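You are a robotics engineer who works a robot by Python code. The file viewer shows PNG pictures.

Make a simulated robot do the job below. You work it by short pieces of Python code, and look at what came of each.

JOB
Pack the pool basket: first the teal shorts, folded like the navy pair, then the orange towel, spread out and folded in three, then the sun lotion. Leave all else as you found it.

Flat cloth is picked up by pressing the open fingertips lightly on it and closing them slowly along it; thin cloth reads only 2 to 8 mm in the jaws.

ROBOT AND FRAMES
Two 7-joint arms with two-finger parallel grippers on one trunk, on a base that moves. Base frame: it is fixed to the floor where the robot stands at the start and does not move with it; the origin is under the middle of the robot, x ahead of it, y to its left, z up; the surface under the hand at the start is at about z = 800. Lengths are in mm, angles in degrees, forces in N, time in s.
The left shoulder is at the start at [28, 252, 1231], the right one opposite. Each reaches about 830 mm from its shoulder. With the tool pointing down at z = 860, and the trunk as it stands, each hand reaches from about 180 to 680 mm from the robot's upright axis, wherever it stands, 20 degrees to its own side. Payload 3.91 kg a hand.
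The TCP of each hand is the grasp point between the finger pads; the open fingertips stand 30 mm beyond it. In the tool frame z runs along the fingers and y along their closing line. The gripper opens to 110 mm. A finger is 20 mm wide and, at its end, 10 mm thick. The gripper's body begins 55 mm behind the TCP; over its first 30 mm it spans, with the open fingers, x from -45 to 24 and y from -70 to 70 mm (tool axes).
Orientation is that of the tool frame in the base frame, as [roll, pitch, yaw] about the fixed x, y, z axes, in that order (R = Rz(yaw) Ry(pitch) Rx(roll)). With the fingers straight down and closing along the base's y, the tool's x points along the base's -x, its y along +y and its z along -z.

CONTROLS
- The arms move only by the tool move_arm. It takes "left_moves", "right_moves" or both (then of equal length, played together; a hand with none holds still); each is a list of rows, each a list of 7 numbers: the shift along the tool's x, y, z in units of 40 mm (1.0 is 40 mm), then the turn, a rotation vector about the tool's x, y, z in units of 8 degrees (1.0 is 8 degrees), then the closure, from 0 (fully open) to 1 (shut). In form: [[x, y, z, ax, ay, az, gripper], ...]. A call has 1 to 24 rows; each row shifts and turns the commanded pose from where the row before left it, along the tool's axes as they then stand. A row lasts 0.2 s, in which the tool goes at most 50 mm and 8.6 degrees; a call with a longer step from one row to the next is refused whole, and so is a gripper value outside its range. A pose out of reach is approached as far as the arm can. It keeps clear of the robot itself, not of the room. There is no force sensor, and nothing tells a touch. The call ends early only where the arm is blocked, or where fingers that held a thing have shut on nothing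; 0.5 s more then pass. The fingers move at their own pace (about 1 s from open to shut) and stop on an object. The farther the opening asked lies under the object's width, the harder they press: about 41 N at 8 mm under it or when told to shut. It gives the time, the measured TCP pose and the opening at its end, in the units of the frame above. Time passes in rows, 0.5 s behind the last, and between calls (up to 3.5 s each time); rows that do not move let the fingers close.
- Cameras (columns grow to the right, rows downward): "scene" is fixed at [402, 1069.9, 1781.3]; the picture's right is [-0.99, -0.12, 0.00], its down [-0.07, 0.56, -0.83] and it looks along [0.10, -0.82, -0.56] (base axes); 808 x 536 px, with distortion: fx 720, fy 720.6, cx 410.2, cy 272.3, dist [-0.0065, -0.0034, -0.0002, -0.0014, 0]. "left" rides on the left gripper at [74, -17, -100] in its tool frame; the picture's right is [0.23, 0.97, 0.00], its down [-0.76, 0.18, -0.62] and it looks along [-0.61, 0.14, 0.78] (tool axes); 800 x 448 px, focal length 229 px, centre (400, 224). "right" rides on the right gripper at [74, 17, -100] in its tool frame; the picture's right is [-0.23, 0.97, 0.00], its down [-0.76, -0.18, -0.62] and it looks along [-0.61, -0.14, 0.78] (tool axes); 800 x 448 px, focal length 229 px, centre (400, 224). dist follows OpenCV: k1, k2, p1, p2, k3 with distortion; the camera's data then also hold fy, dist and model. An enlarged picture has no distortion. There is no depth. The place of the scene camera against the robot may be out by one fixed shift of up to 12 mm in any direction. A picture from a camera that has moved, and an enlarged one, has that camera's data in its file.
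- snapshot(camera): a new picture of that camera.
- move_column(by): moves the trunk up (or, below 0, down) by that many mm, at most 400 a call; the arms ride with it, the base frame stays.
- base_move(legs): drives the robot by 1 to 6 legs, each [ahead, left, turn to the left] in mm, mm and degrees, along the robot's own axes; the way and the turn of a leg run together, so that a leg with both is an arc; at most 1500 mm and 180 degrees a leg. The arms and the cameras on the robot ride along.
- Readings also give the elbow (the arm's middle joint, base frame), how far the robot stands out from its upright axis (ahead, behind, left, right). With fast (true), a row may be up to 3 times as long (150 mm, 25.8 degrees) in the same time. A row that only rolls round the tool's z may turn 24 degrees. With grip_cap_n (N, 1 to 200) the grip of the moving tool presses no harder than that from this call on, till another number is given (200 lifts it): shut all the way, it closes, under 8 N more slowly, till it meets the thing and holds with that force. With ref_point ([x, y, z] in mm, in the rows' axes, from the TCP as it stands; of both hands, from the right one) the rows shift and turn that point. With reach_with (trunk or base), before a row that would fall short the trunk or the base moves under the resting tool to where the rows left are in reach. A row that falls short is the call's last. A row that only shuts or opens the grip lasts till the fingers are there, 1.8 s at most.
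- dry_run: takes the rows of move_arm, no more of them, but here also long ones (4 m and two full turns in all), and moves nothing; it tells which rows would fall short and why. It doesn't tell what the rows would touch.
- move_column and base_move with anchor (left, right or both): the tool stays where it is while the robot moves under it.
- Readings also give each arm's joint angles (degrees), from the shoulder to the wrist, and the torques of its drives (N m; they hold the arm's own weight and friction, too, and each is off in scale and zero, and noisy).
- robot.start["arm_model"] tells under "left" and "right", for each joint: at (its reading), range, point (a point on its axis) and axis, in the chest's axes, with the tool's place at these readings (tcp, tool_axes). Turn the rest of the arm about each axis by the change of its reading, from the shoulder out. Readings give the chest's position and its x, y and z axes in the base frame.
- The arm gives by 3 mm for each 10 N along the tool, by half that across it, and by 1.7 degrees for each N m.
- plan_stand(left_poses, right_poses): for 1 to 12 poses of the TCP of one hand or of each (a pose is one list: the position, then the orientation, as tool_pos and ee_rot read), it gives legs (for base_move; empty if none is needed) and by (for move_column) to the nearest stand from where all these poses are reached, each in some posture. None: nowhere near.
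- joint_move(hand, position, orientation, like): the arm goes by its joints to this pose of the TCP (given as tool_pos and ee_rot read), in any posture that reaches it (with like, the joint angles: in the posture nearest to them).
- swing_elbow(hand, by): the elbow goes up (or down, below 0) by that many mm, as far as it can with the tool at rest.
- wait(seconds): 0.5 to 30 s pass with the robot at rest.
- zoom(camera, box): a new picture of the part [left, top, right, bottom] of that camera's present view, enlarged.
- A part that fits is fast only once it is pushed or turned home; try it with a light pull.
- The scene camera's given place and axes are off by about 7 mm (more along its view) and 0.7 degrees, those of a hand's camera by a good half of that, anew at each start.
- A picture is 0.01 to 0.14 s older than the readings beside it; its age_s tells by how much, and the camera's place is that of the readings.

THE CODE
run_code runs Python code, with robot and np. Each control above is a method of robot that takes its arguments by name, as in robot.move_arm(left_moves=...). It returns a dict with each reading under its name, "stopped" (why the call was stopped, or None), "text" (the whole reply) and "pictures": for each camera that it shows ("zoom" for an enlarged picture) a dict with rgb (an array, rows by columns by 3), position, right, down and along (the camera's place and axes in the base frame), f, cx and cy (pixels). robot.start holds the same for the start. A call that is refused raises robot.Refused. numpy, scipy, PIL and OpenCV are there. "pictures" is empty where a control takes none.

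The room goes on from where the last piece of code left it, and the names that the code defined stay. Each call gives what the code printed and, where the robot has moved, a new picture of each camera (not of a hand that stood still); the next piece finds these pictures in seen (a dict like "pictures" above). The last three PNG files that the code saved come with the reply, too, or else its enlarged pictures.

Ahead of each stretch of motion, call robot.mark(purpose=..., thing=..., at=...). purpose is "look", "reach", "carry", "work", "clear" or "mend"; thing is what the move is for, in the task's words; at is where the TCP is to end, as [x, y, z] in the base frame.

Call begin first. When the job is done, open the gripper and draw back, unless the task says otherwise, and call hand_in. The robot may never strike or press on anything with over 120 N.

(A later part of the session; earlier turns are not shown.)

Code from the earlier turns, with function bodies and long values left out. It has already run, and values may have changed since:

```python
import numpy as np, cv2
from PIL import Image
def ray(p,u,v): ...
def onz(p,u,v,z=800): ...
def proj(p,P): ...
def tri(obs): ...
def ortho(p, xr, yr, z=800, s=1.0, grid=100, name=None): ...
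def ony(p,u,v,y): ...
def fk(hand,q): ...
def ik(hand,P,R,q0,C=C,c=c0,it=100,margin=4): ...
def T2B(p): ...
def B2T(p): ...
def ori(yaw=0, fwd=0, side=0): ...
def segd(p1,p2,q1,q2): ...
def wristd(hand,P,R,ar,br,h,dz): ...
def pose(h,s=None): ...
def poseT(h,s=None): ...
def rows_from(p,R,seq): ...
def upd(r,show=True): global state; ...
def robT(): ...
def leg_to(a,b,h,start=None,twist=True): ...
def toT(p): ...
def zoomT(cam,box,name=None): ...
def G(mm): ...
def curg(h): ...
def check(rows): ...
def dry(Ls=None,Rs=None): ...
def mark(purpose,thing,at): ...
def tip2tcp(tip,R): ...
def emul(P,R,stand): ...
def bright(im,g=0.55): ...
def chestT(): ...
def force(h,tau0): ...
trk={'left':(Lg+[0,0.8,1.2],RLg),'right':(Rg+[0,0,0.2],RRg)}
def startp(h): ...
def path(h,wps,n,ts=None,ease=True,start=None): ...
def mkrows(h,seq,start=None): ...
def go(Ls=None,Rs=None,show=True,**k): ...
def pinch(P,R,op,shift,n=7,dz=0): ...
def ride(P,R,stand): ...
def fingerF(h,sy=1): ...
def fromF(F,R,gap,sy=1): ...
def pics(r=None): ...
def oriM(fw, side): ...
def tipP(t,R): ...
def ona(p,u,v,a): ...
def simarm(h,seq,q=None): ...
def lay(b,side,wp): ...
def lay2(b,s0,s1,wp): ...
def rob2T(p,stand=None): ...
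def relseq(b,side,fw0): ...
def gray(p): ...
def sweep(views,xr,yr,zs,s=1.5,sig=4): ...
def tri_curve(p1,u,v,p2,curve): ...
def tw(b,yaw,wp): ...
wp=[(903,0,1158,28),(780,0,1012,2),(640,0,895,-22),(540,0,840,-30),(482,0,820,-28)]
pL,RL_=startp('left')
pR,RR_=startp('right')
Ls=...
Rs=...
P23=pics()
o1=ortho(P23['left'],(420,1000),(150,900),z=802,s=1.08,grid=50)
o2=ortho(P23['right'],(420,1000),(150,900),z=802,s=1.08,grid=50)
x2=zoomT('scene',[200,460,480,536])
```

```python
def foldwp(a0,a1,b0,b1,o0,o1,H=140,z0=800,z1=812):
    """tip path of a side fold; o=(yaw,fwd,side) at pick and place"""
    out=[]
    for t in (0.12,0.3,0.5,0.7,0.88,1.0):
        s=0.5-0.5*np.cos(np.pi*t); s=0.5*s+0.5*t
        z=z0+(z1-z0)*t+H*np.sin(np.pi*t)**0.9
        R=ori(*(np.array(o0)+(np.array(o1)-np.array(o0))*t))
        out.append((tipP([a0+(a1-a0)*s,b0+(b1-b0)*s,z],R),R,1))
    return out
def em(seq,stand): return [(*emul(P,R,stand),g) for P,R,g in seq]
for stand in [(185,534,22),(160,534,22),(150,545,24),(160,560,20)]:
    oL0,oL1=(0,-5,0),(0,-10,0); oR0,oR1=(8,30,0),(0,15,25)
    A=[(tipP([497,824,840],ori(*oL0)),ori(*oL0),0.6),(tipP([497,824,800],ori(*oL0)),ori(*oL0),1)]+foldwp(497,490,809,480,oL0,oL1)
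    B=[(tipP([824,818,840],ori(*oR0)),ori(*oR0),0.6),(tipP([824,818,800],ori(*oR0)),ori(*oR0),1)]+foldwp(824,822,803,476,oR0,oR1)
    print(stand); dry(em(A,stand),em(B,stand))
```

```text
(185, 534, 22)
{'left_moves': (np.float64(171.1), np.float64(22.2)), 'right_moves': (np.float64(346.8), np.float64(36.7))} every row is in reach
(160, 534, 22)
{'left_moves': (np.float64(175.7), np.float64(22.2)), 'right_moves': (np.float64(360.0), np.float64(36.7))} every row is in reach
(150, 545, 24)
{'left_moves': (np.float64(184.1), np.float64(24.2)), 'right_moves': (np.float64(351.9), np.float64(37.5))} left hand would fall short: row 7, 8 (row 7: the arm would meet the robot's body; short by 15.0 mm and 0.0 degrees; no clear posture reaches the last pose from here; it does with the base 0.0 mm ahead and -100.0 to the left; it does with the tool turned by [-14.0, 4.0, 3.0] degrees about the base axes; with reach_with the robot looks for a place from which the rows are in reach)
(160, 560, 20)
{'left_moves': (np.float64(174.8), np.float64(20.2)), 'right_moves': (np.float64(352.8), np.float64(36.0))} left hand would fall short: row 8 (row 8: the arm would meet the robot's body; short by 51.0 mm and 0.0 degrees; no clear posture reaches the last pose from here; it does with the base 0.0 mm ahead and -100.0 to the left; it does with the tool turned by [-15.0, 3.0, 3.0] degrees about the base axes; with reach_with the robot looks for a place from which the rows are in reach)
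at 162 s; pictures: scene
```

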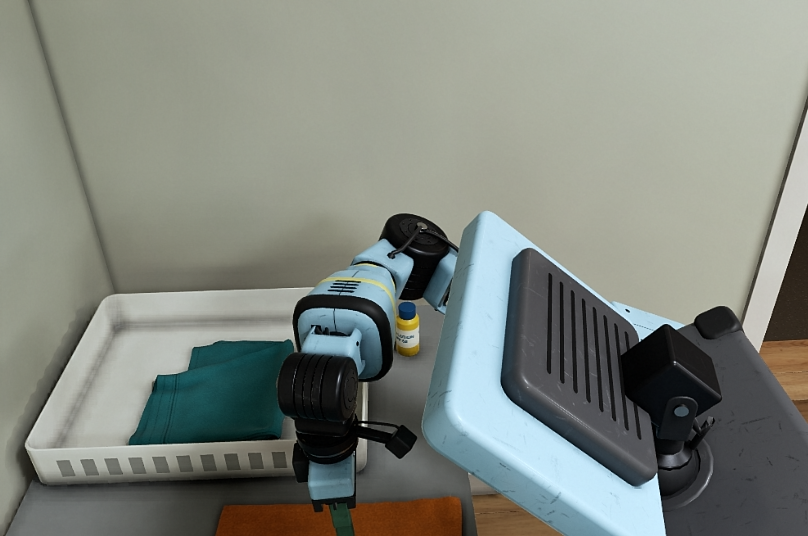

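```python
for stand in [(185,534,14),(185,534,18),(190,515,18)]:
    oL0,oL1=(0,-5,0),(0,-10,6); oR0,oR1=(8,32,0),(0,15,25)
    A=[(tipP([497,824,840],ori(*oL0)),ori(*oL0),0.6),(tipP([497,824,800],ori(*oL0)),ori(*oL0),1)]+foldwp(497,490,809,480,oL0,oL1)+[(tipP([490,410,810],ori(0,-10,-15)),ori(0,-10,-15),0.6)]
    B=[(tipP([824,818,840],ori(*oR0)),ori(*oR0),0.6),(tipP([824,818,800],ori(*oR0)),ori(*oR0),1)]+foldwp(824,822,803,476,oR0,oR1)+[(tipP([824,410,810],ori(0,15,0)),ori(0,15,0),0.6)]
    print(stand); dry(em(A,stand),em(B,stand))
```

```text
(185, 534, 14)
{'left_moves': (np.float64(174.7), np.float64(21.0)), 'right_moves': (np.float64(387.6), np.float64(36.5))} right hand would fall short: row 1, 2, 3 (row 1: the arm would meet the robot's body; short by 45.0 mm and 4.0 degrees; another posture of the arm reaches the last pose; with reach_with the robot looks for a place from which the rows are in reach)
(185, 534, 18)
{'left_moves': (np.float64(170.4), np.float64(21.0)), 'right_moves': (np.float64(365.7), np.float64(37.3))} right hand would fall short: row 2 (row 2: the arm would meet the robot's body; short by 30.0 mm and 0.0 degrees; another posture of the arm reaches the last pose; with reach_with the robot looks for a place from which the rows are in reach)
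(190, 515, 18)
{'left_moves': (np.float64(173.0), np.float64(21.0)), 'right_moves': (np.float64(376.7), np.float64(37.3))} right hand would fall short: row 1, 2 (row 1: the arm would meet the robot's body; short by 28.0 mm and 3.0 degrees; another posture of the arm reaches the last pose; with reach_with the robot looks for a place from which the rows are in reach)
at 162 s; pictures: scene
```

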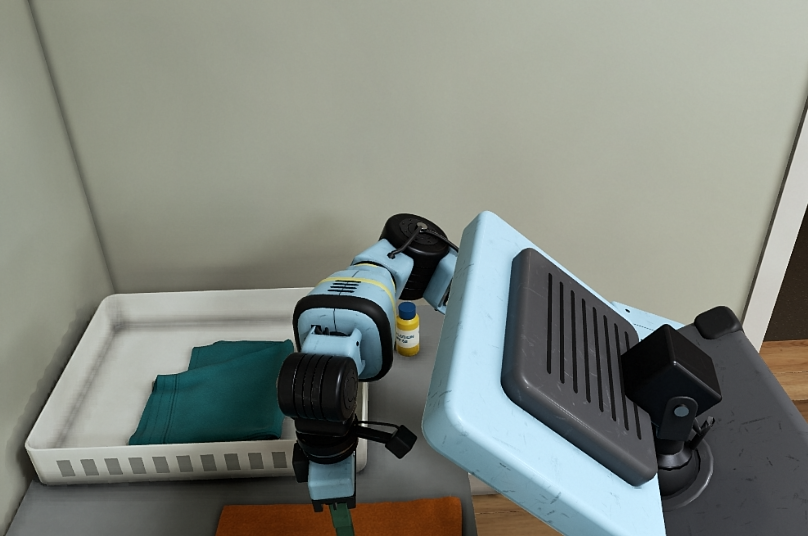

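```python
for stand in [(185,534,20.5),(185,534,22),(185,534,23.5),(185,534,25)]:
    oL0,oL1=(0,-5,0),(0,-10,0); oR0,oR1=(12,34,0),(0,15,25)
    A=[(tipP([497,824,840],ori(*oL0)),ori(*oL0),0.6),(tipP([497,824,800],ori(*oL0)),ori(*oL0),1)]+foldwp(497,490,809,480,oL0,oL1)+[(tipP([490,410,810],ori(0,-10,-20)),ori(0,-10,-20),0.6)]
    B=[(tipP([824,818,840],ori(*oR0)),ori(*oR0),0.6),(tipP([824,818,800],ori(*oR0)),ori(*oR0),1)]+foldwp(824,822,803,476,oR0,oR1)+[(tipP([824,410,810],ori(0,15,0)),ori(0,15,0),0.6)]
    print(stand); dry(em(A,stand),em(B,stand))
```

```text
(185, 534, 20.5)
{'left_moves': (np.float64(170.2), np.float64(20.7)), 'right_moves': (np.float64(352.6), np.float64(38.9))} every row is in reach
(185, 534, 22)
{'left_moves': (np.float64(171.1), np.float64(22.2)), 'right_moves': (np.float64(345.8), np.float64(39.3))} every row is in reach
(185, 534, 23.5)
{'left_moves': (np.float64(172.7), np.float64(23.7)), 'right_moves': (np.float64(339.4), np.float64(39.6))} every row is in reach
(185, 534, 25)
{'left_moves': (np.float64(174.9), np.float64(25.2)), 'right_moves': (np.float64(333.6), np.float64(40.1))} left hand would fall short: row 8, 9 (row 8: the arm would meet the robot's body; short by 31.0 mm and 0.0 degrees; the last pose is in reach with the trunk moved by 50.0 mm; with reach_with the robot looks for a place from which the rows are in reach)
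at 162 s; pictures: scene
```

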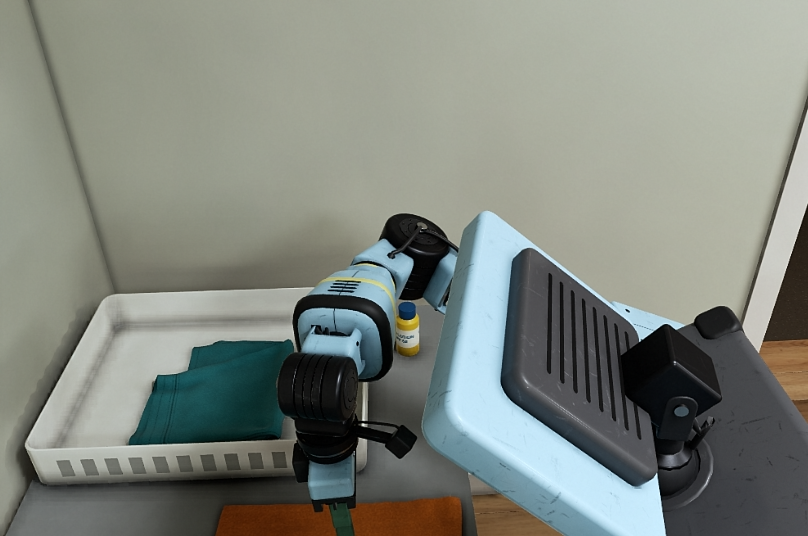

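```python
mark('reach','orange towel',[824,820,830])
trk.clear()
r=upd(robot.base_move(legs=[[0,0,22]]))
oL0,oL1=(0,-5,0),(0,-10,0); oR0,oR1=(10,34,0),(0,15,25)
Ls=path('left',[(tipP([497,826,832],ori(*oL0)),ori(*oL0),G(42))],11)
Rs=path('right',[(tip2tcp([822,820,832],ori(*oR0)),ori(*oR0),G(42))],11)
dry(Ls,Rs)
r=go(Ls,Rs)
```

```text
t 164.1 stopped None
left T [ 483.1  828.4 1039.9] z-axis [-0.13 -0.05 -0.99] y-axis [-0.36  0.93  0.  ] gap 42.3 q [125.2, 42.7, -77.4, 120.4, -68.6, 103.5, -98.5] tau [17.48, -1.67, 11.17, -3.26, 0.22, 0.25, -0.1]
right T [ 634.4  591.6 1069.6] z-axis [-0.06 -0.03 -1.  ] y-axis [-0.37  0.93 -0.  ] gap 42.6 q [141.8, 30.6, -94.2, 105.6, 115.3, -93.4, 74.8] tau [16.7, -0.17, 8.65, -2.13, 0.11, 0.03, -0.02]
robot T [185.  535.6] 21.2 trunk [-383.0, 132.0]
{'left_moves': (np.float64(20.4), np.float64(2.5)), 'right_moves': (np.float64(40.5), np.float64(4.5))} every row is in reach
t 166.8 stopped None
left T [499.4 826.7 861.6] z-axis [-0.08 -0.01 -1.  ] y-axis [-0.    1.   -0.01] gap 42.3 q [107.2, 41.7, -89.9, 121.1, -96.6, 90.4, -121.7] tau [17.13, -0.62, 11.62, -0.38, 0.16, 0.11, -0.09]
right T [811.4 819.4 862. ] z-axis [ 0.55  0.1  -0.83] y-axis [-0.17  0.99  0.  ] gap 42.6 q [116.9, -10.1, -111.6, 46.5, 69.3, -63.3, 79.5] tau [21.26, 0.7, 5.62, -2.27, -0.6, 0.17, -0.07]
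robot T [185.  535.7] 21.3 trunk [-383.0, 132.0]
left err [-0.2  0.7 -0.3] 0.4
right err [-0.6  1.1  0.7] 0.3
at 167 s; pictures: scene, right, left
```

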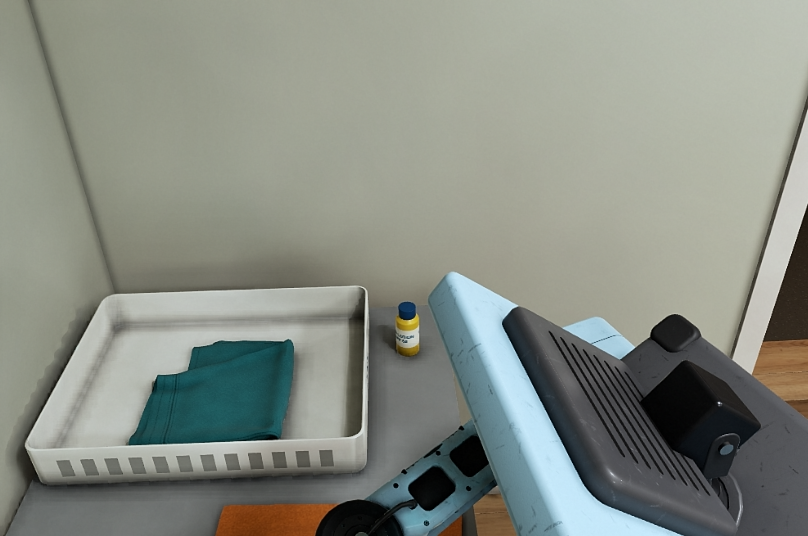

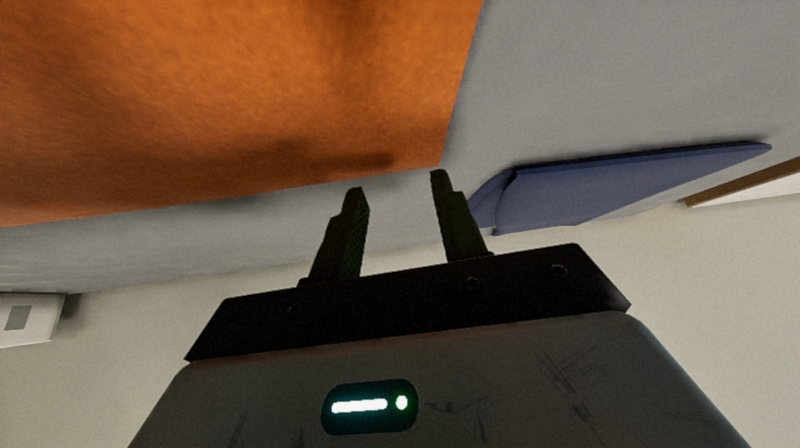

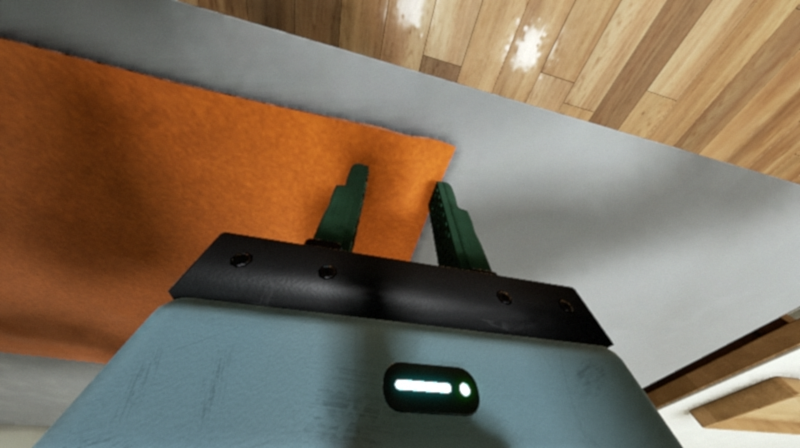

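```python
P24=pics()
NL=onz(P24['left'],455,147,803); e1=onz(P24['left'],432,203,803); FL=onz(P24['right'],439,165,802); e2=onz(P24['right'],458,90,802)
print(NL,e1,FL,e2)
RLg=ori(*oL0); RRg=ori(*oR0)
Lg=tipP([NL[0]+27,(NL[1]+e1[1])/2-31,802],RLg); Rg=tip2tcp([FL[0]-28,(FL[1]+e2[1])/2-31,799.5],RRg)
Ls=path('left',[(Lg,RLg,G(42))],4); Rs=path('right',[(Rg,RRg,G(42))],4)
Ls+=Ls[-1:]+pinch(Lg,RLg,42,-17,n=6); Rs+=Rs[-1:]+pinch(Rg,RRg,42,-17,n=6)
Ls+=Ls[-1:]; Rs+=Rs[-1:]
dry(Ls,Rs)
mark('reach','orange towel',Rs[-1][0])
r=go(Ls,Rs)
```

```text
[469.47 860.89 803.  ] [515.95 858.74 803.  ] [860.59 859.63 802.  ] [788.28 859.42 802.  ]
{'left_moves': (np.float64(8.9), np.float64(0.0)), 'right_moves': (np.float64(10.4), np.float64(0.0))} every row is in reach
t 169.2 stopped None
left T [498.5 812.7 833.9] z-axis [-0.08  0.   -1.  ] y-axis [0. 1. 0.] gap 4.5 q [104.2, 39.3, -91.7, 120.3, -100.8, 88.9, -119.8] tau [14.5, -1.01, 9.13, 0.2, 0.27, -0.04, -0.07]
right T [824.8 811.9 831.5] z-axis [ 0.55  0.1  -0.83] y-axis [-0.18  0.98  0.  ] gap 6.2 q [114.1, -10.8, -115.0, 42.3, 69.8, -58.8, 78.3] tau [17.89, 0.03, 4.67, -0.78, 0.1, -0.41, -0.03]
robot T [185.  535.7] 21.3 trunk [-383.0, 132.0]
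left err [-0.6  0.9  2. ] 0.4
right err [-0.8  1.9  2.7] 0.4
at 169 s; pictures: scene, right, left
```

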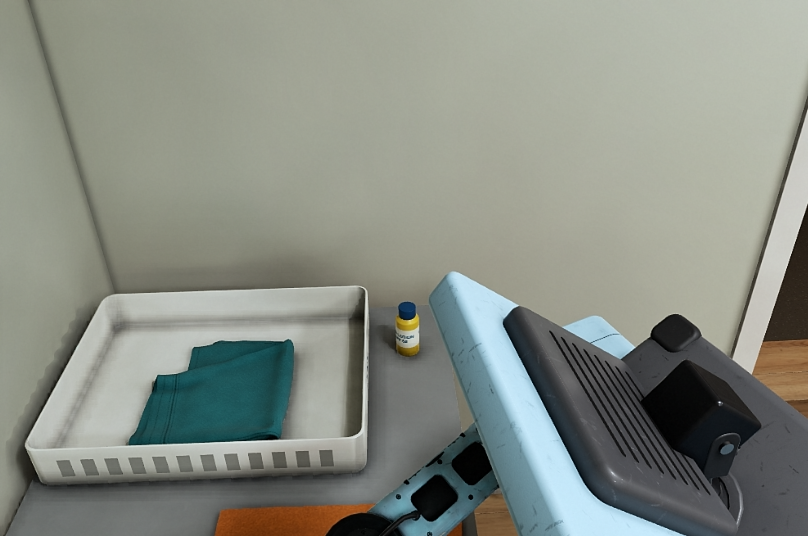

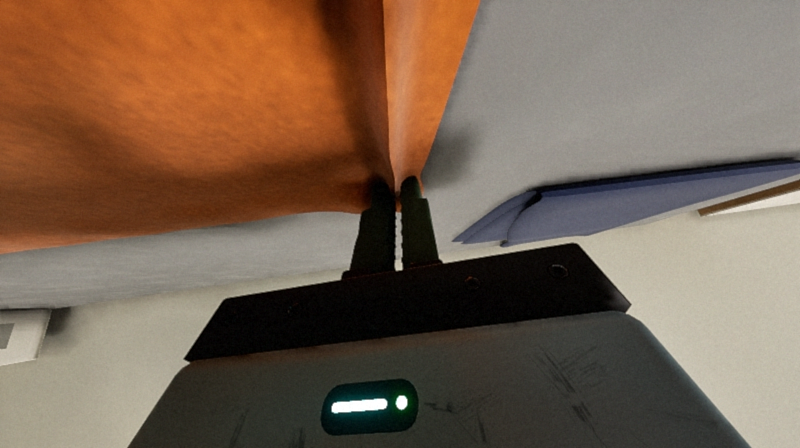

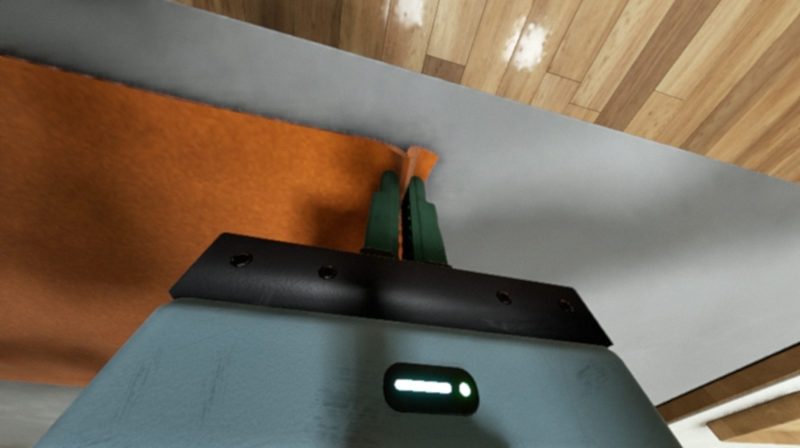

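```python
oL1=(0,-10,4)
A=foldwp(496,493,812,488,oL0,oL1,H=135,z0=804,z1=816); B=foldwp(838,834,814,486,oR0,oR1,H=135,z0=804,z1=814)
Ls=path('left',A,18); Rs=path('right',B,18)
dry(Ls,Rs)
print(np.array([s[0]+30*s[1][:,2] for s in Ls]).round()[::2]); print(np.array([s[0]+30*s[1][:,2] for s in Rs]).round()[::2])
```

```text
{'left_moves': (np.float64(32.1), np.float64(0.5)), 'right_moves': (np.float64(32.6), np.float64(2.4))} every row is in reach
[[496. 807. 817.]
 [496. 791. 853.]
 [495. 761. 894.]
 [495. 715. 927.]
 [495. 654. 945.]
 [494. 592. 933.]
 [494. 544. 906.]
 [493. 511. 866.]
 [493. 493. 831.]]
[[841. 808. 819.]
 [838. 792. 855.]
 [837. 761. 896.]
 [837. 713. 927.]
 [836. 653. 944.]
 [835. 591. 932.]
 [835. 542. 904.]
 [834. 509. 864.]
 [834. 491. 829.]]
at 169 s; pictures: scene
```

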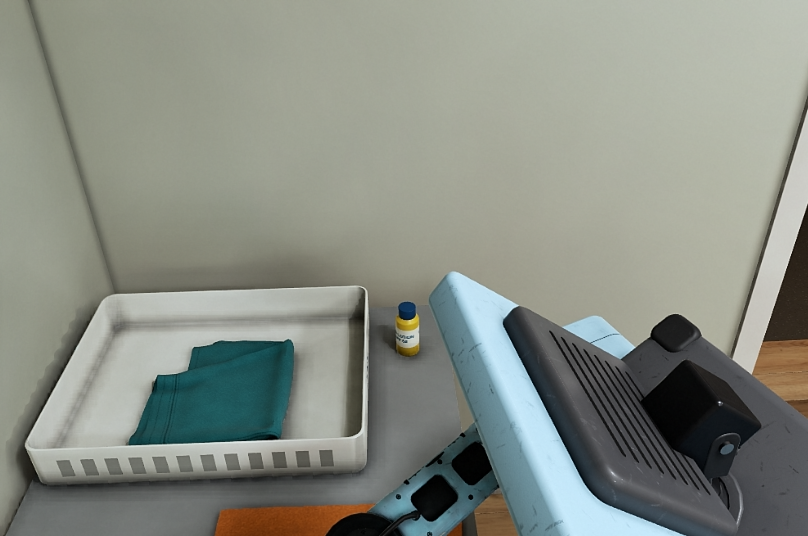

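```python
mark('work','orange towel',Rs[-1][0])
r=go(Ls,Rs)
```

```text
t 173.2 stopped None
left T [496.6 486.  846.4] z-axis [-0.17  0.07 -0.98] y-axis [0.   1.   0.07] gap 4.2 q [103.9, -17.9, -94.3, 89.2, -94.1, 94.6, -93.2] tau [16.01, -3.39, 11.65, -0.13, 0.13, 0.29, -0.11]
right T [826.  473.2 841.7] z-axis [ 0.26  0.41 -0.87] y-axis [-0.    0.91  0.42] gap 3.9 q [119.8, 57.5, -111.2, 100.1, 82.5, -41.4, 70.1] tau [14.67, -0.38, 7.58, -0.36, 0.11, 0.41, -0.02]
robot T [185.  535.7] 21.3 trunk [-383.0, 132.0]
left err [-1.6  0.1  0.9] 0.3
right err [-0.3 -0.6  1.4] 0.3
at 173 s; pictures: scene, right, left
```

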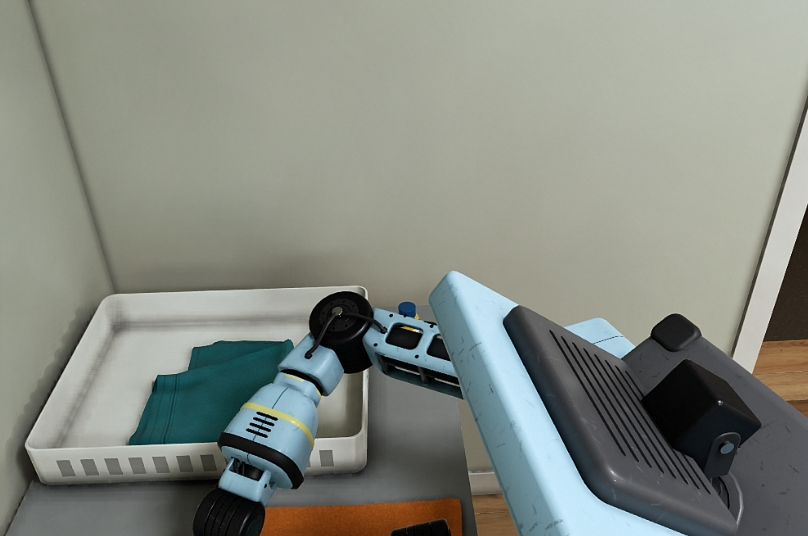

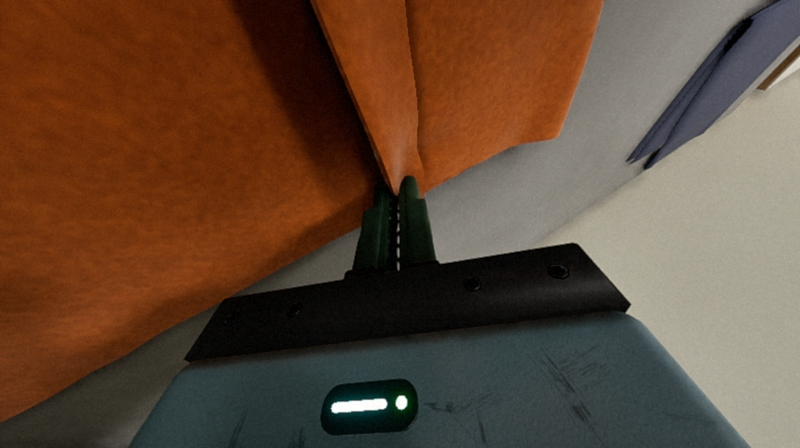

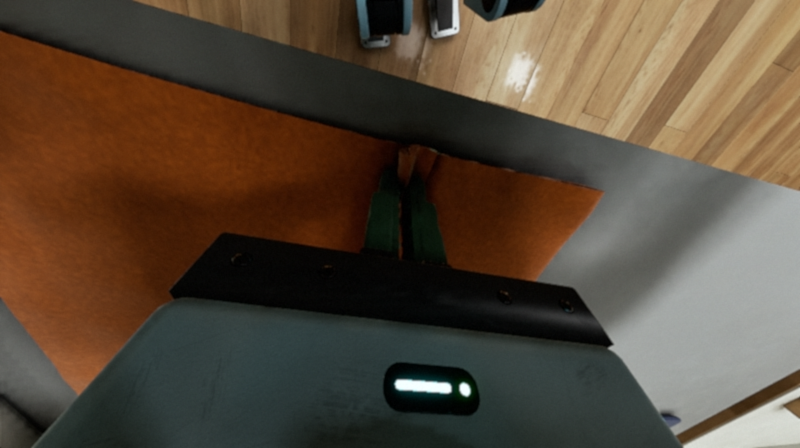

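```python
pL,RL_=startp('left'); pR,RR_=startp('right')
tLp=pL+30*RL_[:,2]; tRp=pR+30*RR_[:,2]
Ls=[];Rs=[]
for g,db,dz,sL,sR in [(20,-4,1,2,19),(42,-9,3,0,13),(62,-14,6,-2,8),(66,-18,20,-4,4),(66,-20,38,-5,2)]:
    Rl=ori(0,-10,sL); Rr=ori(0,15,sR)
    Ls.append((tipP(tLp+[0,db,dz],Rl),Rl,G(g))); Rs.append((tipP(tRp+[0,db,dz],Rr),Rr,G(g)))
dry(Ls,Rs)
mark('clear','orange towel',Rs[-1][0])
r=go(Ls,Rs)
```

```text
{'left_moves': (np.float64(18.0), np.float64(2.0)), 'right_moves': (np.float64(18.1), np.float64(6.0))} every row is in reach
t 174.8 stopped None
left T [497.6 471.4 883.5] z-axis [-0.18 -0.09 -0.98] y-axis [ 0.    1.   -0.09] gap 66.1 q [104.5, -15.7, -88.4, 92.7, -92.6, 91.6, -93.8] tau [15.33, -3.87, 12.27, -0.55, 0.21, 0.09, -0.1]
right T [825.8 464.9 881. ] z-axis [ 0.26  0.03 -0.97] y-axis [-0.    1.    0.03] gap 66.1 q [128.3, 48.9, -113.1, 99.1, 79.8, -67.3, 74.7] tau [18.13, -2.62, 9.78, -1.4, -0.12, 0.14, -0.1]
robot T [185.  535.7] 21.3 trunk [-383.0, 132.0]
left err [-0.6  0.8  0.1] 0.3
right err [-0.4 -0.1  0. ] 0.1
at 175 s; pictures: scene, right, left
```

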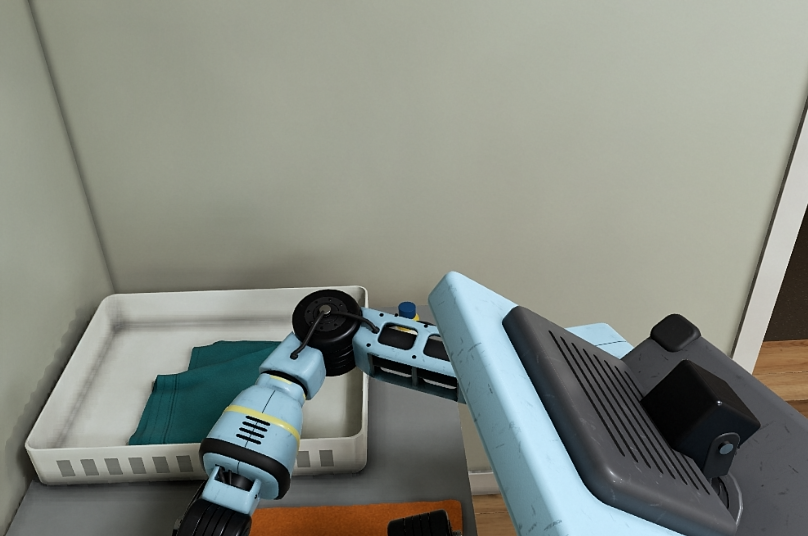

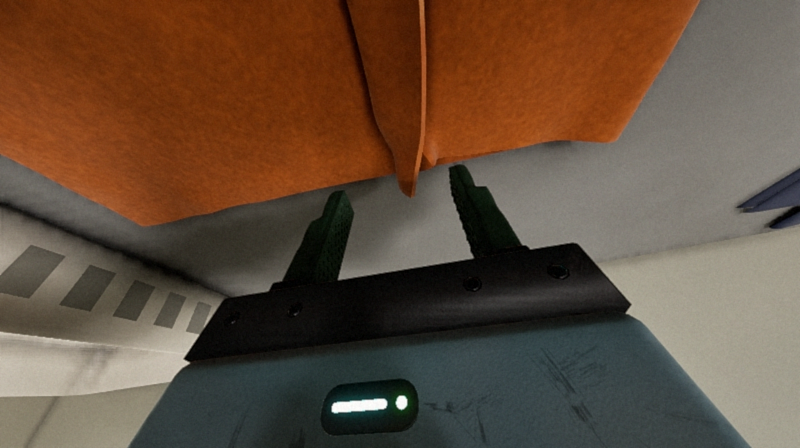

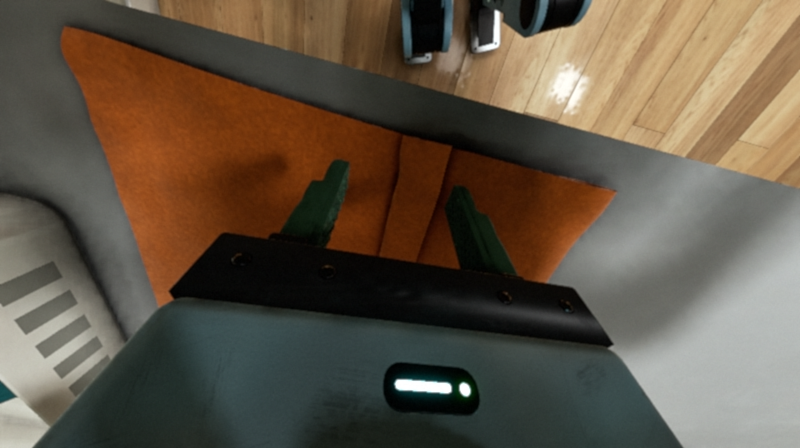

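```python
P25=pics()
for z in (808,816,824,832):
    print(z,'L edge',onz(P25['left'],452,146,z),onz(P25['left'],425,235,z),'R edge',onz(P25['right'],424,100,z),onz(P25['right'],414,194,z))
print('base L',onz(P25['left'],402,135,808),onz(P25['left'],385,230,808),'base R',onz(P25['right'],370,105,806),onz(P25['right'],393,165,806))
print('fold edge',onz(P25['left'],616,191,808),onz(P25['right'],618,139,808),'right corners',onz(P25['left'],64,27,803),onz(P25['right'],143,226,802))
y1=zoomT('right',[330,90,510,210]); Image.fromarray(bright(y1['rgb'],0.6)).save('b.png')
y2=zoomT('left',[340,110,520,230]); Image.fromarray(bright(y2['rgb'],0.55)).save('a.png')
```

```text
808 L edge [464.49 502.14 808.  ] [546.58 503.47 808.  ] R edge [803.08 493.9  808.  ] [885.87 472.94 808.  ]
816 L edge [463.61 500.54 816.  ] [542.19 501.82 816.  ] R edge [799.17 493.19 816.  ] [877.59 473.34 816.  ]
824 L edge [462.73 498.95 824.  ] [537.81 500.17 824.  ] R edge [795.26 492.48 824.  ] [869.31 473.74 824.  ]
832 L edge [461.84 497.35 832.  ] [533.42 498.52 832.  ] R edge [791.34 491.78 832.  ] [861.03 474.14 832.  ]
base L [465.48 462.49 808.  ] [550.6  465.78 808.  ] base R [797.97 459.13 806.  ] [849.09 461.85 806.  ]
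fold edge [467.7  643.58 808.  ] [875.04 644.48 808.  ] right corners [450.78 219.09 803.  ] [853.04 206.84 802.  ]
at 175 s; pictures: b.png, a.png
```

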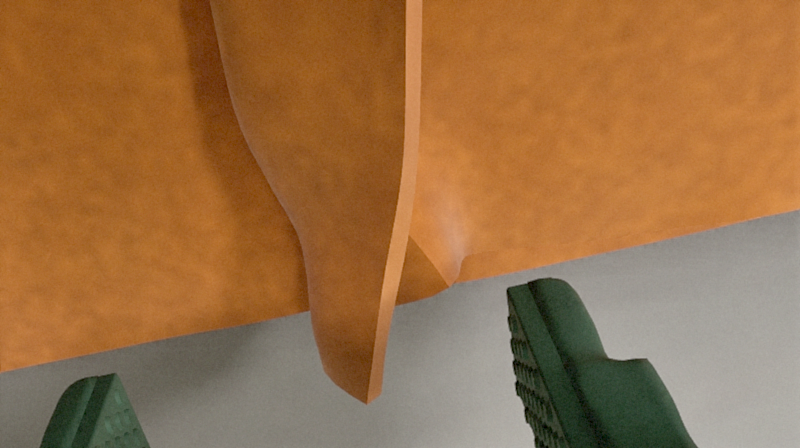

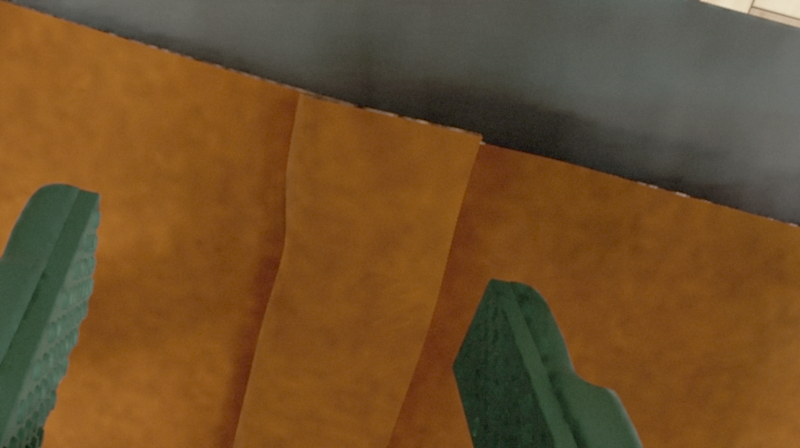

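```python
def stroke(a,fw,z,bs,sides,gap,sy,tail):
    out=[]
    for b,s,dz in zip(bs,sides,tail):
        R=ori(0,fw,s); out.append(fromF([a,b,z+dz],R,gap,sy))
    return out
bs=[512,514,514,503,487,470,453,440,433]; tail=[26,8,0,0,0,0,0,4,24]
Ls=stroke(505,-10,811.5,bs,[-5,-5,-5,-8,-12,-16,-20,-23,-25],66,1,tail)
Rs=stroke(812,15,809,[b-4 for b in bs],[0,-2,-4,-4,-4,-4,-4,-4,-4],66,1,tail)
dry(Ls,Rs)
mark('work','orange towel',Rs[-1][0])
r=go(Ls,Rs)
```

```text
{'left_moves': (np.float64(21.5), np.float64(4.0)), 'right_moves': (np.float64(28.2), np.float64(2.0))} every row is in reach
t 177.2 stopped None
left T [509.8 411.5 878.6] z-axis [-0.18 -0.41 -0.89] y-axis [ 0.    0.91 -0.42] gap 66.1 q [97.1, -15.7, -85.6, 89.8, -96.7, 76.9, -101.2] tau [15.84, -4.65, 12.62, 0.52, 0.29, -0.33, -0.13]
right T [803.8 393.1 864.5] z-axis [ 0.26 -0.06 -0.96] y-axis [-0.    1.   -0.07] gap 66.1 q [130.8, 57.8, -118.4, 107.1, 75.0, -69.9, 73.5] tau [14.97, -2.98, 7.6, -0.9, -0.14, -0.17, -0.06]
robot T [184.9 535.7] 21.3 trunk [-383.0, 132.0]
left err [-0.4  0.4  0.3] 0.3
right err [-0.4 -0.  -0.1] 0.3
at 177 s; pictures: scene, right, left
```

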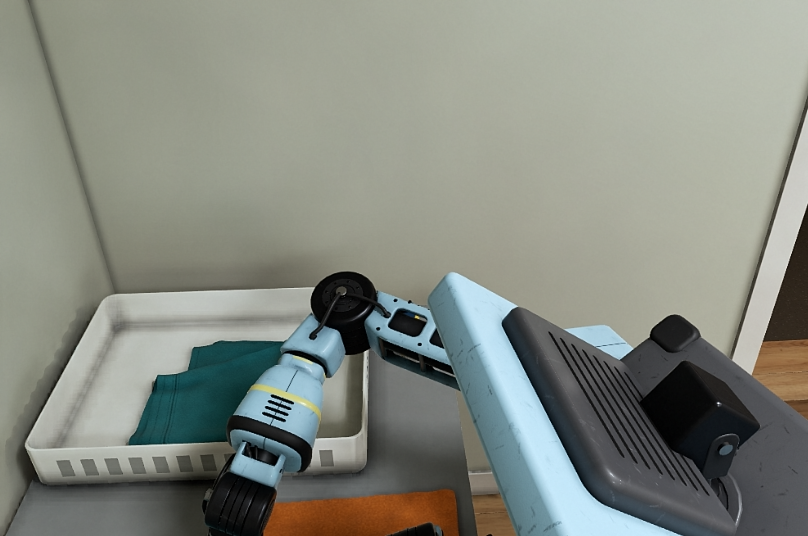

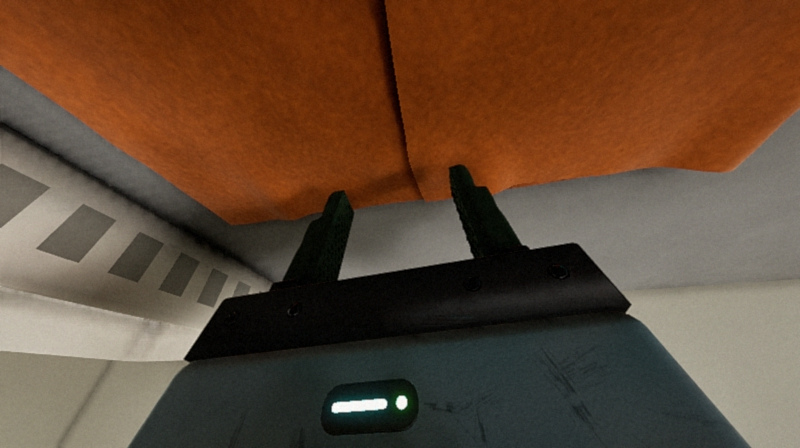

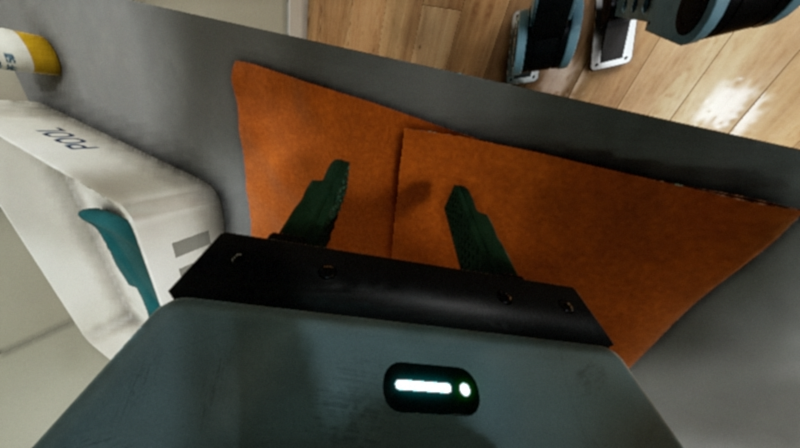

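```python
P26=pics()
print('near: right',onz(P26['left'],236,61,803),'flap',onz(P26['left'],404,128,807),'fold',onz(P26['left'],798,211,810))
print('far: right',onz(P26['right'],231,223,802),'flap',onz(P26['right'],421,198,806),'fold',onz(P26['right'],731,170,810))
print('mid: right',onz(P26['left'],246,180,803),onz(P26['right'],100,136,802),'flap',onz(P26['left'],392,250,807),onz(P26['right'],388,10,806),'fold',onz(P26['left'],690,305,810))
print('scene NR',onz(P26['scene'],453,489,803))
```

```text
near: right [457.96 195.03 803.  ] flap [473.2  376.81 807.  ] fold [458.93 594.41 810.  ]
far: right [855.88 202.81 802.  ] flap [854.24 401.06 806.  ] fold [866.41 624.4  810.  ]
mid: right [577.4  194.18 803.  ] [751.69 194.97 802.  ] flap [582.76 391.87 807.  ] [731.02 404.26 806.  ] fold [526.94 594.48 810.  ]
scene NR [462.12 204.38 803.  ]
at 177 s; pictures: none, as the robot has not moved
```

```python
stand=(185,522,-21.5)
oN0,oN1=(0,-5,0),(0,-10,-4); oF0,oF1=(-8,34,0),(0,15,-25)
Lt=(tip2tcp([822,240,950],ori(*oF0)),ori(*oF0),G(42)); Rt=(tipP([505,262,1000],ori(0,-5,0)),ori(0,-5,0),G(42))
Le=em([Lt],stand)[0]; Re_=em([Rt],stand)[0]
Ls=path('left',[([560,560,960],ori(15,5,-12),G(55)),Le],15,ts=[0.36,1])
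Rs=path('right',[([790,400,940],ori(12,10,0),G(55)),Re_],15,ts=[0.3,1])
A=[(tip2tcp([826,232,800],ori(*oF0)),ori(*oF0),1)]+foldwp(832,834,248,560,oF0,oF1,H=135)
B=[(tipP([488,226,800],ori(*oN0)),ori(*oN0),1)]+foldwp(488,488,244,556,oN0,oN1,H=135)
dry(Ls,Rs); dry(Ls[-1:]+em(A,stand),Rs[-1:]+em(B,stand))
dry(Ls+em(A,stand),Rs+em(B,stand))
```

```text
{'left_moves': (np.float64(42.5), np.float64(5.6)), 'right_moves': (np.float64(33.9), np.float64(4.1))} every row is in reach
{'left_moves': (np.float64(484.7), np.float64(65.8)), 'right_moves': (np.float64(314.7), np.float64(46.6))} every row is in reach
{'left_moves': (np.float64(150.3), np.float64(6.3)), 'right_moves': (np.float64(203.9), np.float64(4.1))} every row is in reach
at 177 s; pictures: scene
```

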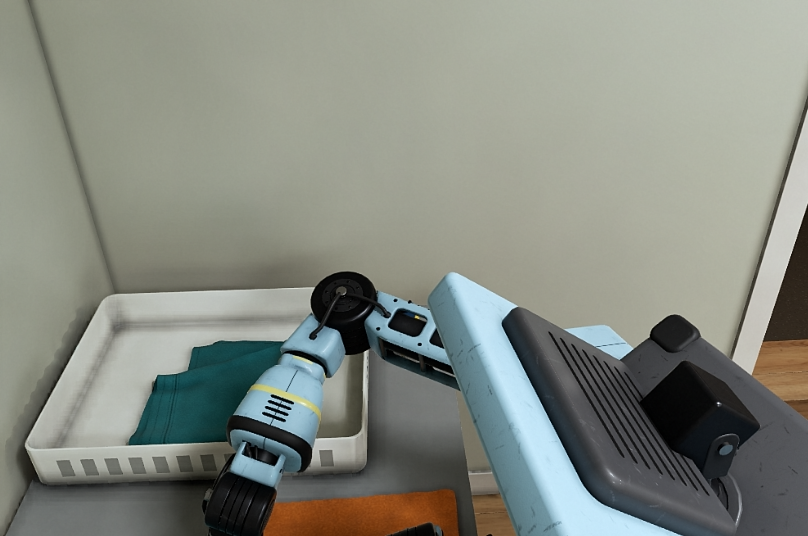

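```python
mark('reach','orange towel',[488,226,830])
r=go(Ls,Rs,show=False)
Pmid={c:toT(robot.snapshot(camera=c)['pictures'][c]) for c in ('right',)}
trk.clear()
r=upd(robot.base_move(legs=[leg_to(*stand)]))
ortho(Pmid['right'],(420,920),(150,700),z=806,s=1,grid=50,name='a.png');
```

```text
left err [-0.7  1.7 -0.3] 0.3
right err [-0.6 -0.7  0. ] 0.2
t 183.3 stopped None
left T [811.7 236.2 979.4] z-axis [ 0.55 -0.08 -0.83] y-axis [ 0.15  0.99 -0.  ] gap 42.0 q [120.8, -5.0, -90.9, 53.0, -119.7, 80.3, -106.0] tau [24.09, -0.48, 10.06, -1.71, -0.25, -0.21, -0.12]
right T [ 506.9  258.5 1030.1] z-axis [-0.09  0.   -1.  ] y-axis [0.01 1.   0.  ] gap 42.8 q [144.6, 33.9, -101.3, 117.6, 115.3, -86.0, 58.8] tau [15.64, -1.73, 7.37, -3.28, 0.21, -0.21, -0.01]
robot T [186.  520.1] -22.1 trunk [-383.0, 131.0]
at 183 s; pictures: scene, right, left, a.png
```

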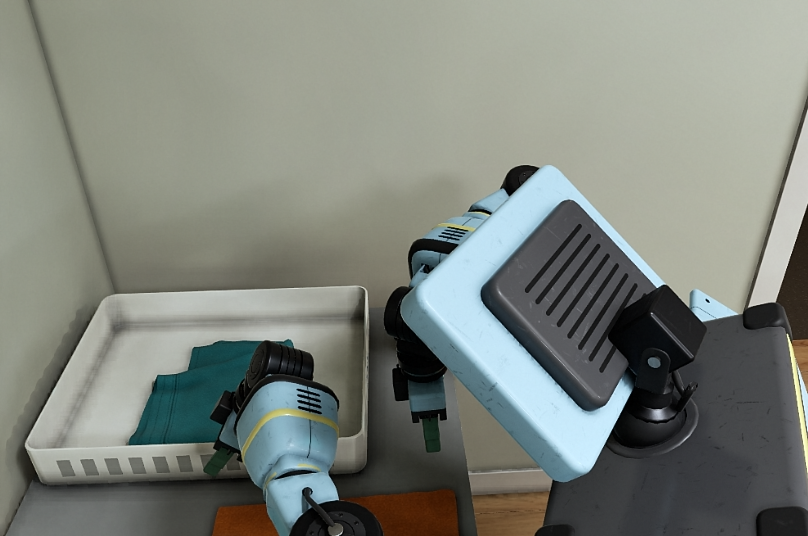

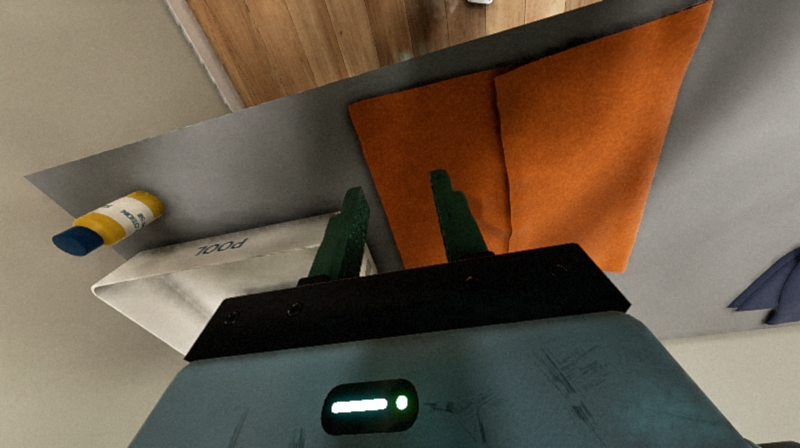

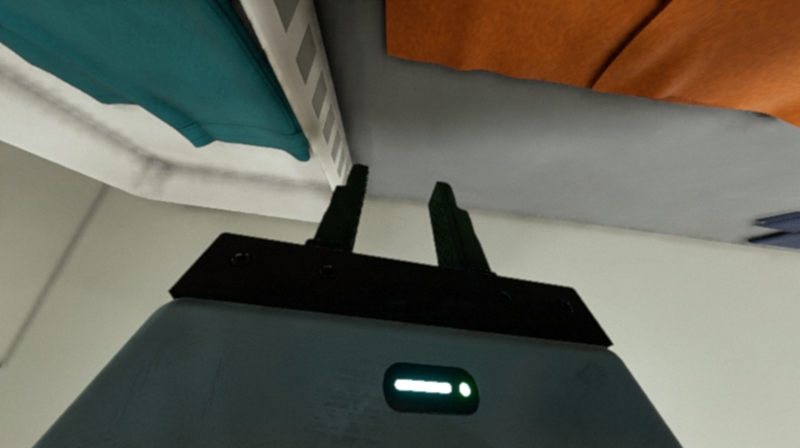

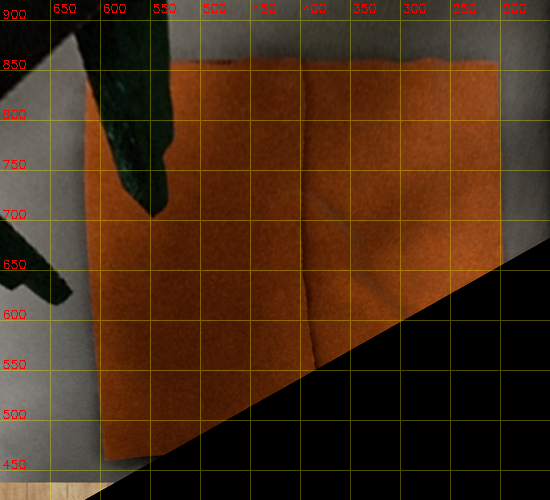

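```python
P27=pics()
NR=onz(P27['right'],348,104,802); e1=onz(P27['right'],359,142,802); FR=onz(P27['left'],387,55,803); e2=onz(P27['left'],386,5,803)
print(NR,e1,FR,e2, 'flap near',onz(P27['right'],495,77,806),'fold near',onz(P27['right'],713,1,808),'fold far',onz(P27['right'],624,272,808))
RRg=ori(*oN0); RLg=ori(*oF0)
Rh=tipP([NR[0]+27,(NR[1]+e1[1])/2+24,828],RRg); Lh=tip2tcp([FR[0]-28,(FR[1]+e2[1])/2+24,830],RLg)
Ls=path('left',[(Lh,RLg,G(34))],7); Rs=path('right',[(Rh,RRg,G(34))],7)
dry(Ls,Rs)
mark('reach','orange towel',Rh)
r=go(Ls,Rs)
```

```text
[459.6  196.63 802.  ] [508.53 194.52 802.  ] [852.74 203.28 803.  ] [813.56 202.97 803.  ] flap near [474.09 380.77 806.  ] fold near [459.41 596.89 808.  ] fold far [861.91 617.93 808.  ]
{'left_moves': (np.float64(21.5), np.float64(0.1)), 'right_moves': (np.float64(31.7), np.float64(0.1))} every row is in reach
t 185.2 stopped None
left T [813.9 228.8 858.9] z-axis [ 0.56 -0.08 -0.83] y-axis [ 0.14  0.99 -0.  ] gap 33.0 q [109.9, -9.2, -97.0, 44.3, -125.6, 69.6, -102.9] tau [24.66, -1.75, 8.4, -1.23, -0.23, 0.01, -0.11]
right T [489.1 219.  857.5] z-axis [-0.09  0.   -1.  ] y-axis [0.01 1.   0.  ] gap 35.8 q [128.3, 38.7, -115.5, 122.1, 91.2, -72.0, 59.0] tau [16.03, -1.18, 8.05, 0.4, 0.09, -0.12, 0.0]
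robot T [185.9 520.1] -22.1 trunk [-383.0, 131.0]
left err [-0.8  0.3 -0.4] 0.4
right err [-0.1 -0.6 -0.4] 0.4
at 185 s; pictures: scene, right, left
```

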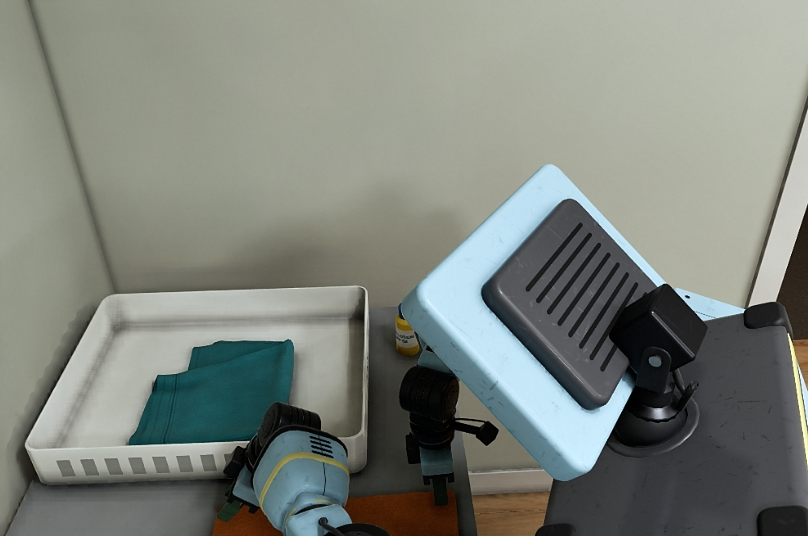

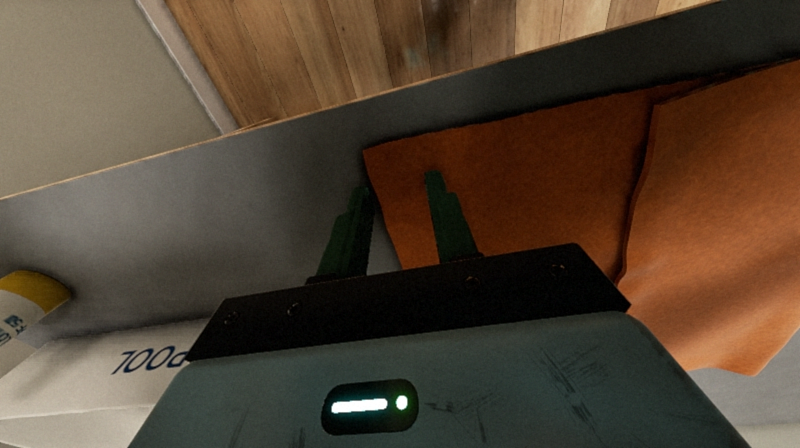

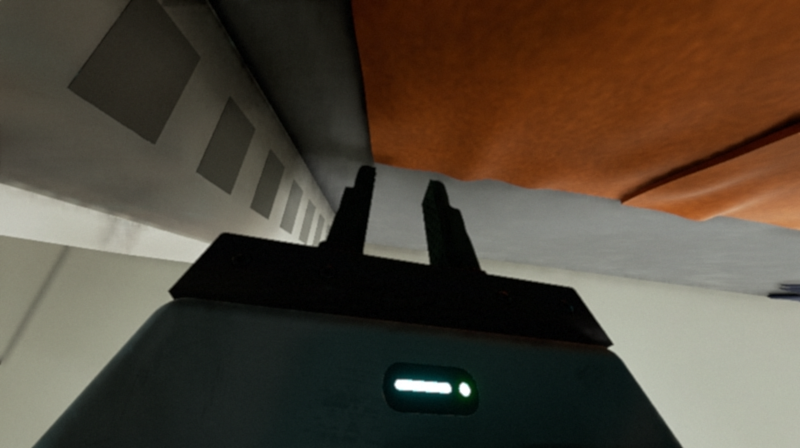

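```python
P28=pics()
NR=onz(P28['right'],362,150,802); e1=onz(P28['right'],377,200,802); FR=onz(P28['left'],374,162,803); e2=onz(P28['left'],366,100,803)
print(NR,e1,FR,e2)
Rg=tipP([NR[0]+27,(NR[1]+e1[1])/2+25,798.5],RRg); Lg=tip2tcp([FR[0]-28,(FR[1]+e2[1])/2+24,800.5],RLg)
Ls=path('left',[(Lg,RLg,G(34))],4); Rs=path('right',[(Rg,RRg,G(34))],4)
Ls+=Ls[-1:]+pinch(Lg,RLg,34,13,n=6); Rs+=Rs[-1:]+pinch(Rg,RRg,34,6,n=6)
Ls+=Ls[-1:]; Rs+=Rs[-1:]
dry(Ls,Rs)
mark('reach','orange towel',Rs[-1][0])
r=go(Ls,Rs)
y1=zoomT('right',[300,110,500,222]); Image.fromarray(bright(y1['rgb'],0.5)).save('b.png')
y2=zoomT('left',[300,110,500,222]); Image.fromarray(bright(y2['rgb'],0.5)).save('a.png')
```

```text
[462.17 197.47 802.  ] [502.17 196.55 802.  ] [852.2  203.57 803.  ] [793.29 202.85 803.  ]
{'left_moves': (np.float64(8.8), np.float64(0.0)), 'right_moves': (np.float64(8.8), np.float64(0.0))} every row is in reach
t 187.8 stopped None
left T [814.3 239.4 833.6] z-axis [ 0.56 -0.08 -0.82] y-axis [ 0.14  0.99 -0.  ] gap 0.0 q [107.9, -7.4, -98.7, 46.4, -127.2, 67.8, -100.8] tau [18.74, -0.86, 5.73, -2.42, 0.15, 0.7, -0.12]
right T [491.6 227.  832.3] z-axis [-0.08 -0.   -1.  ] y-axis [ 0.  1. -0.] gap 2.5 q [124.9, 36.5, -116.3, 120.7, 87.1, -70.4, 60.9] tau [12.69, -1.93, 5.54, 0.36, 0.33, 0.27, 0.04]
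robot T [186. 520.] -22.1 trunk [-383.0, 131.0]
left err [-1.6 -2.1  3.8] 0.6
right err [-0.2 -1.   3.9] 0.6
at 188 s; pictures: scene, right, left, b.png, a.png
```

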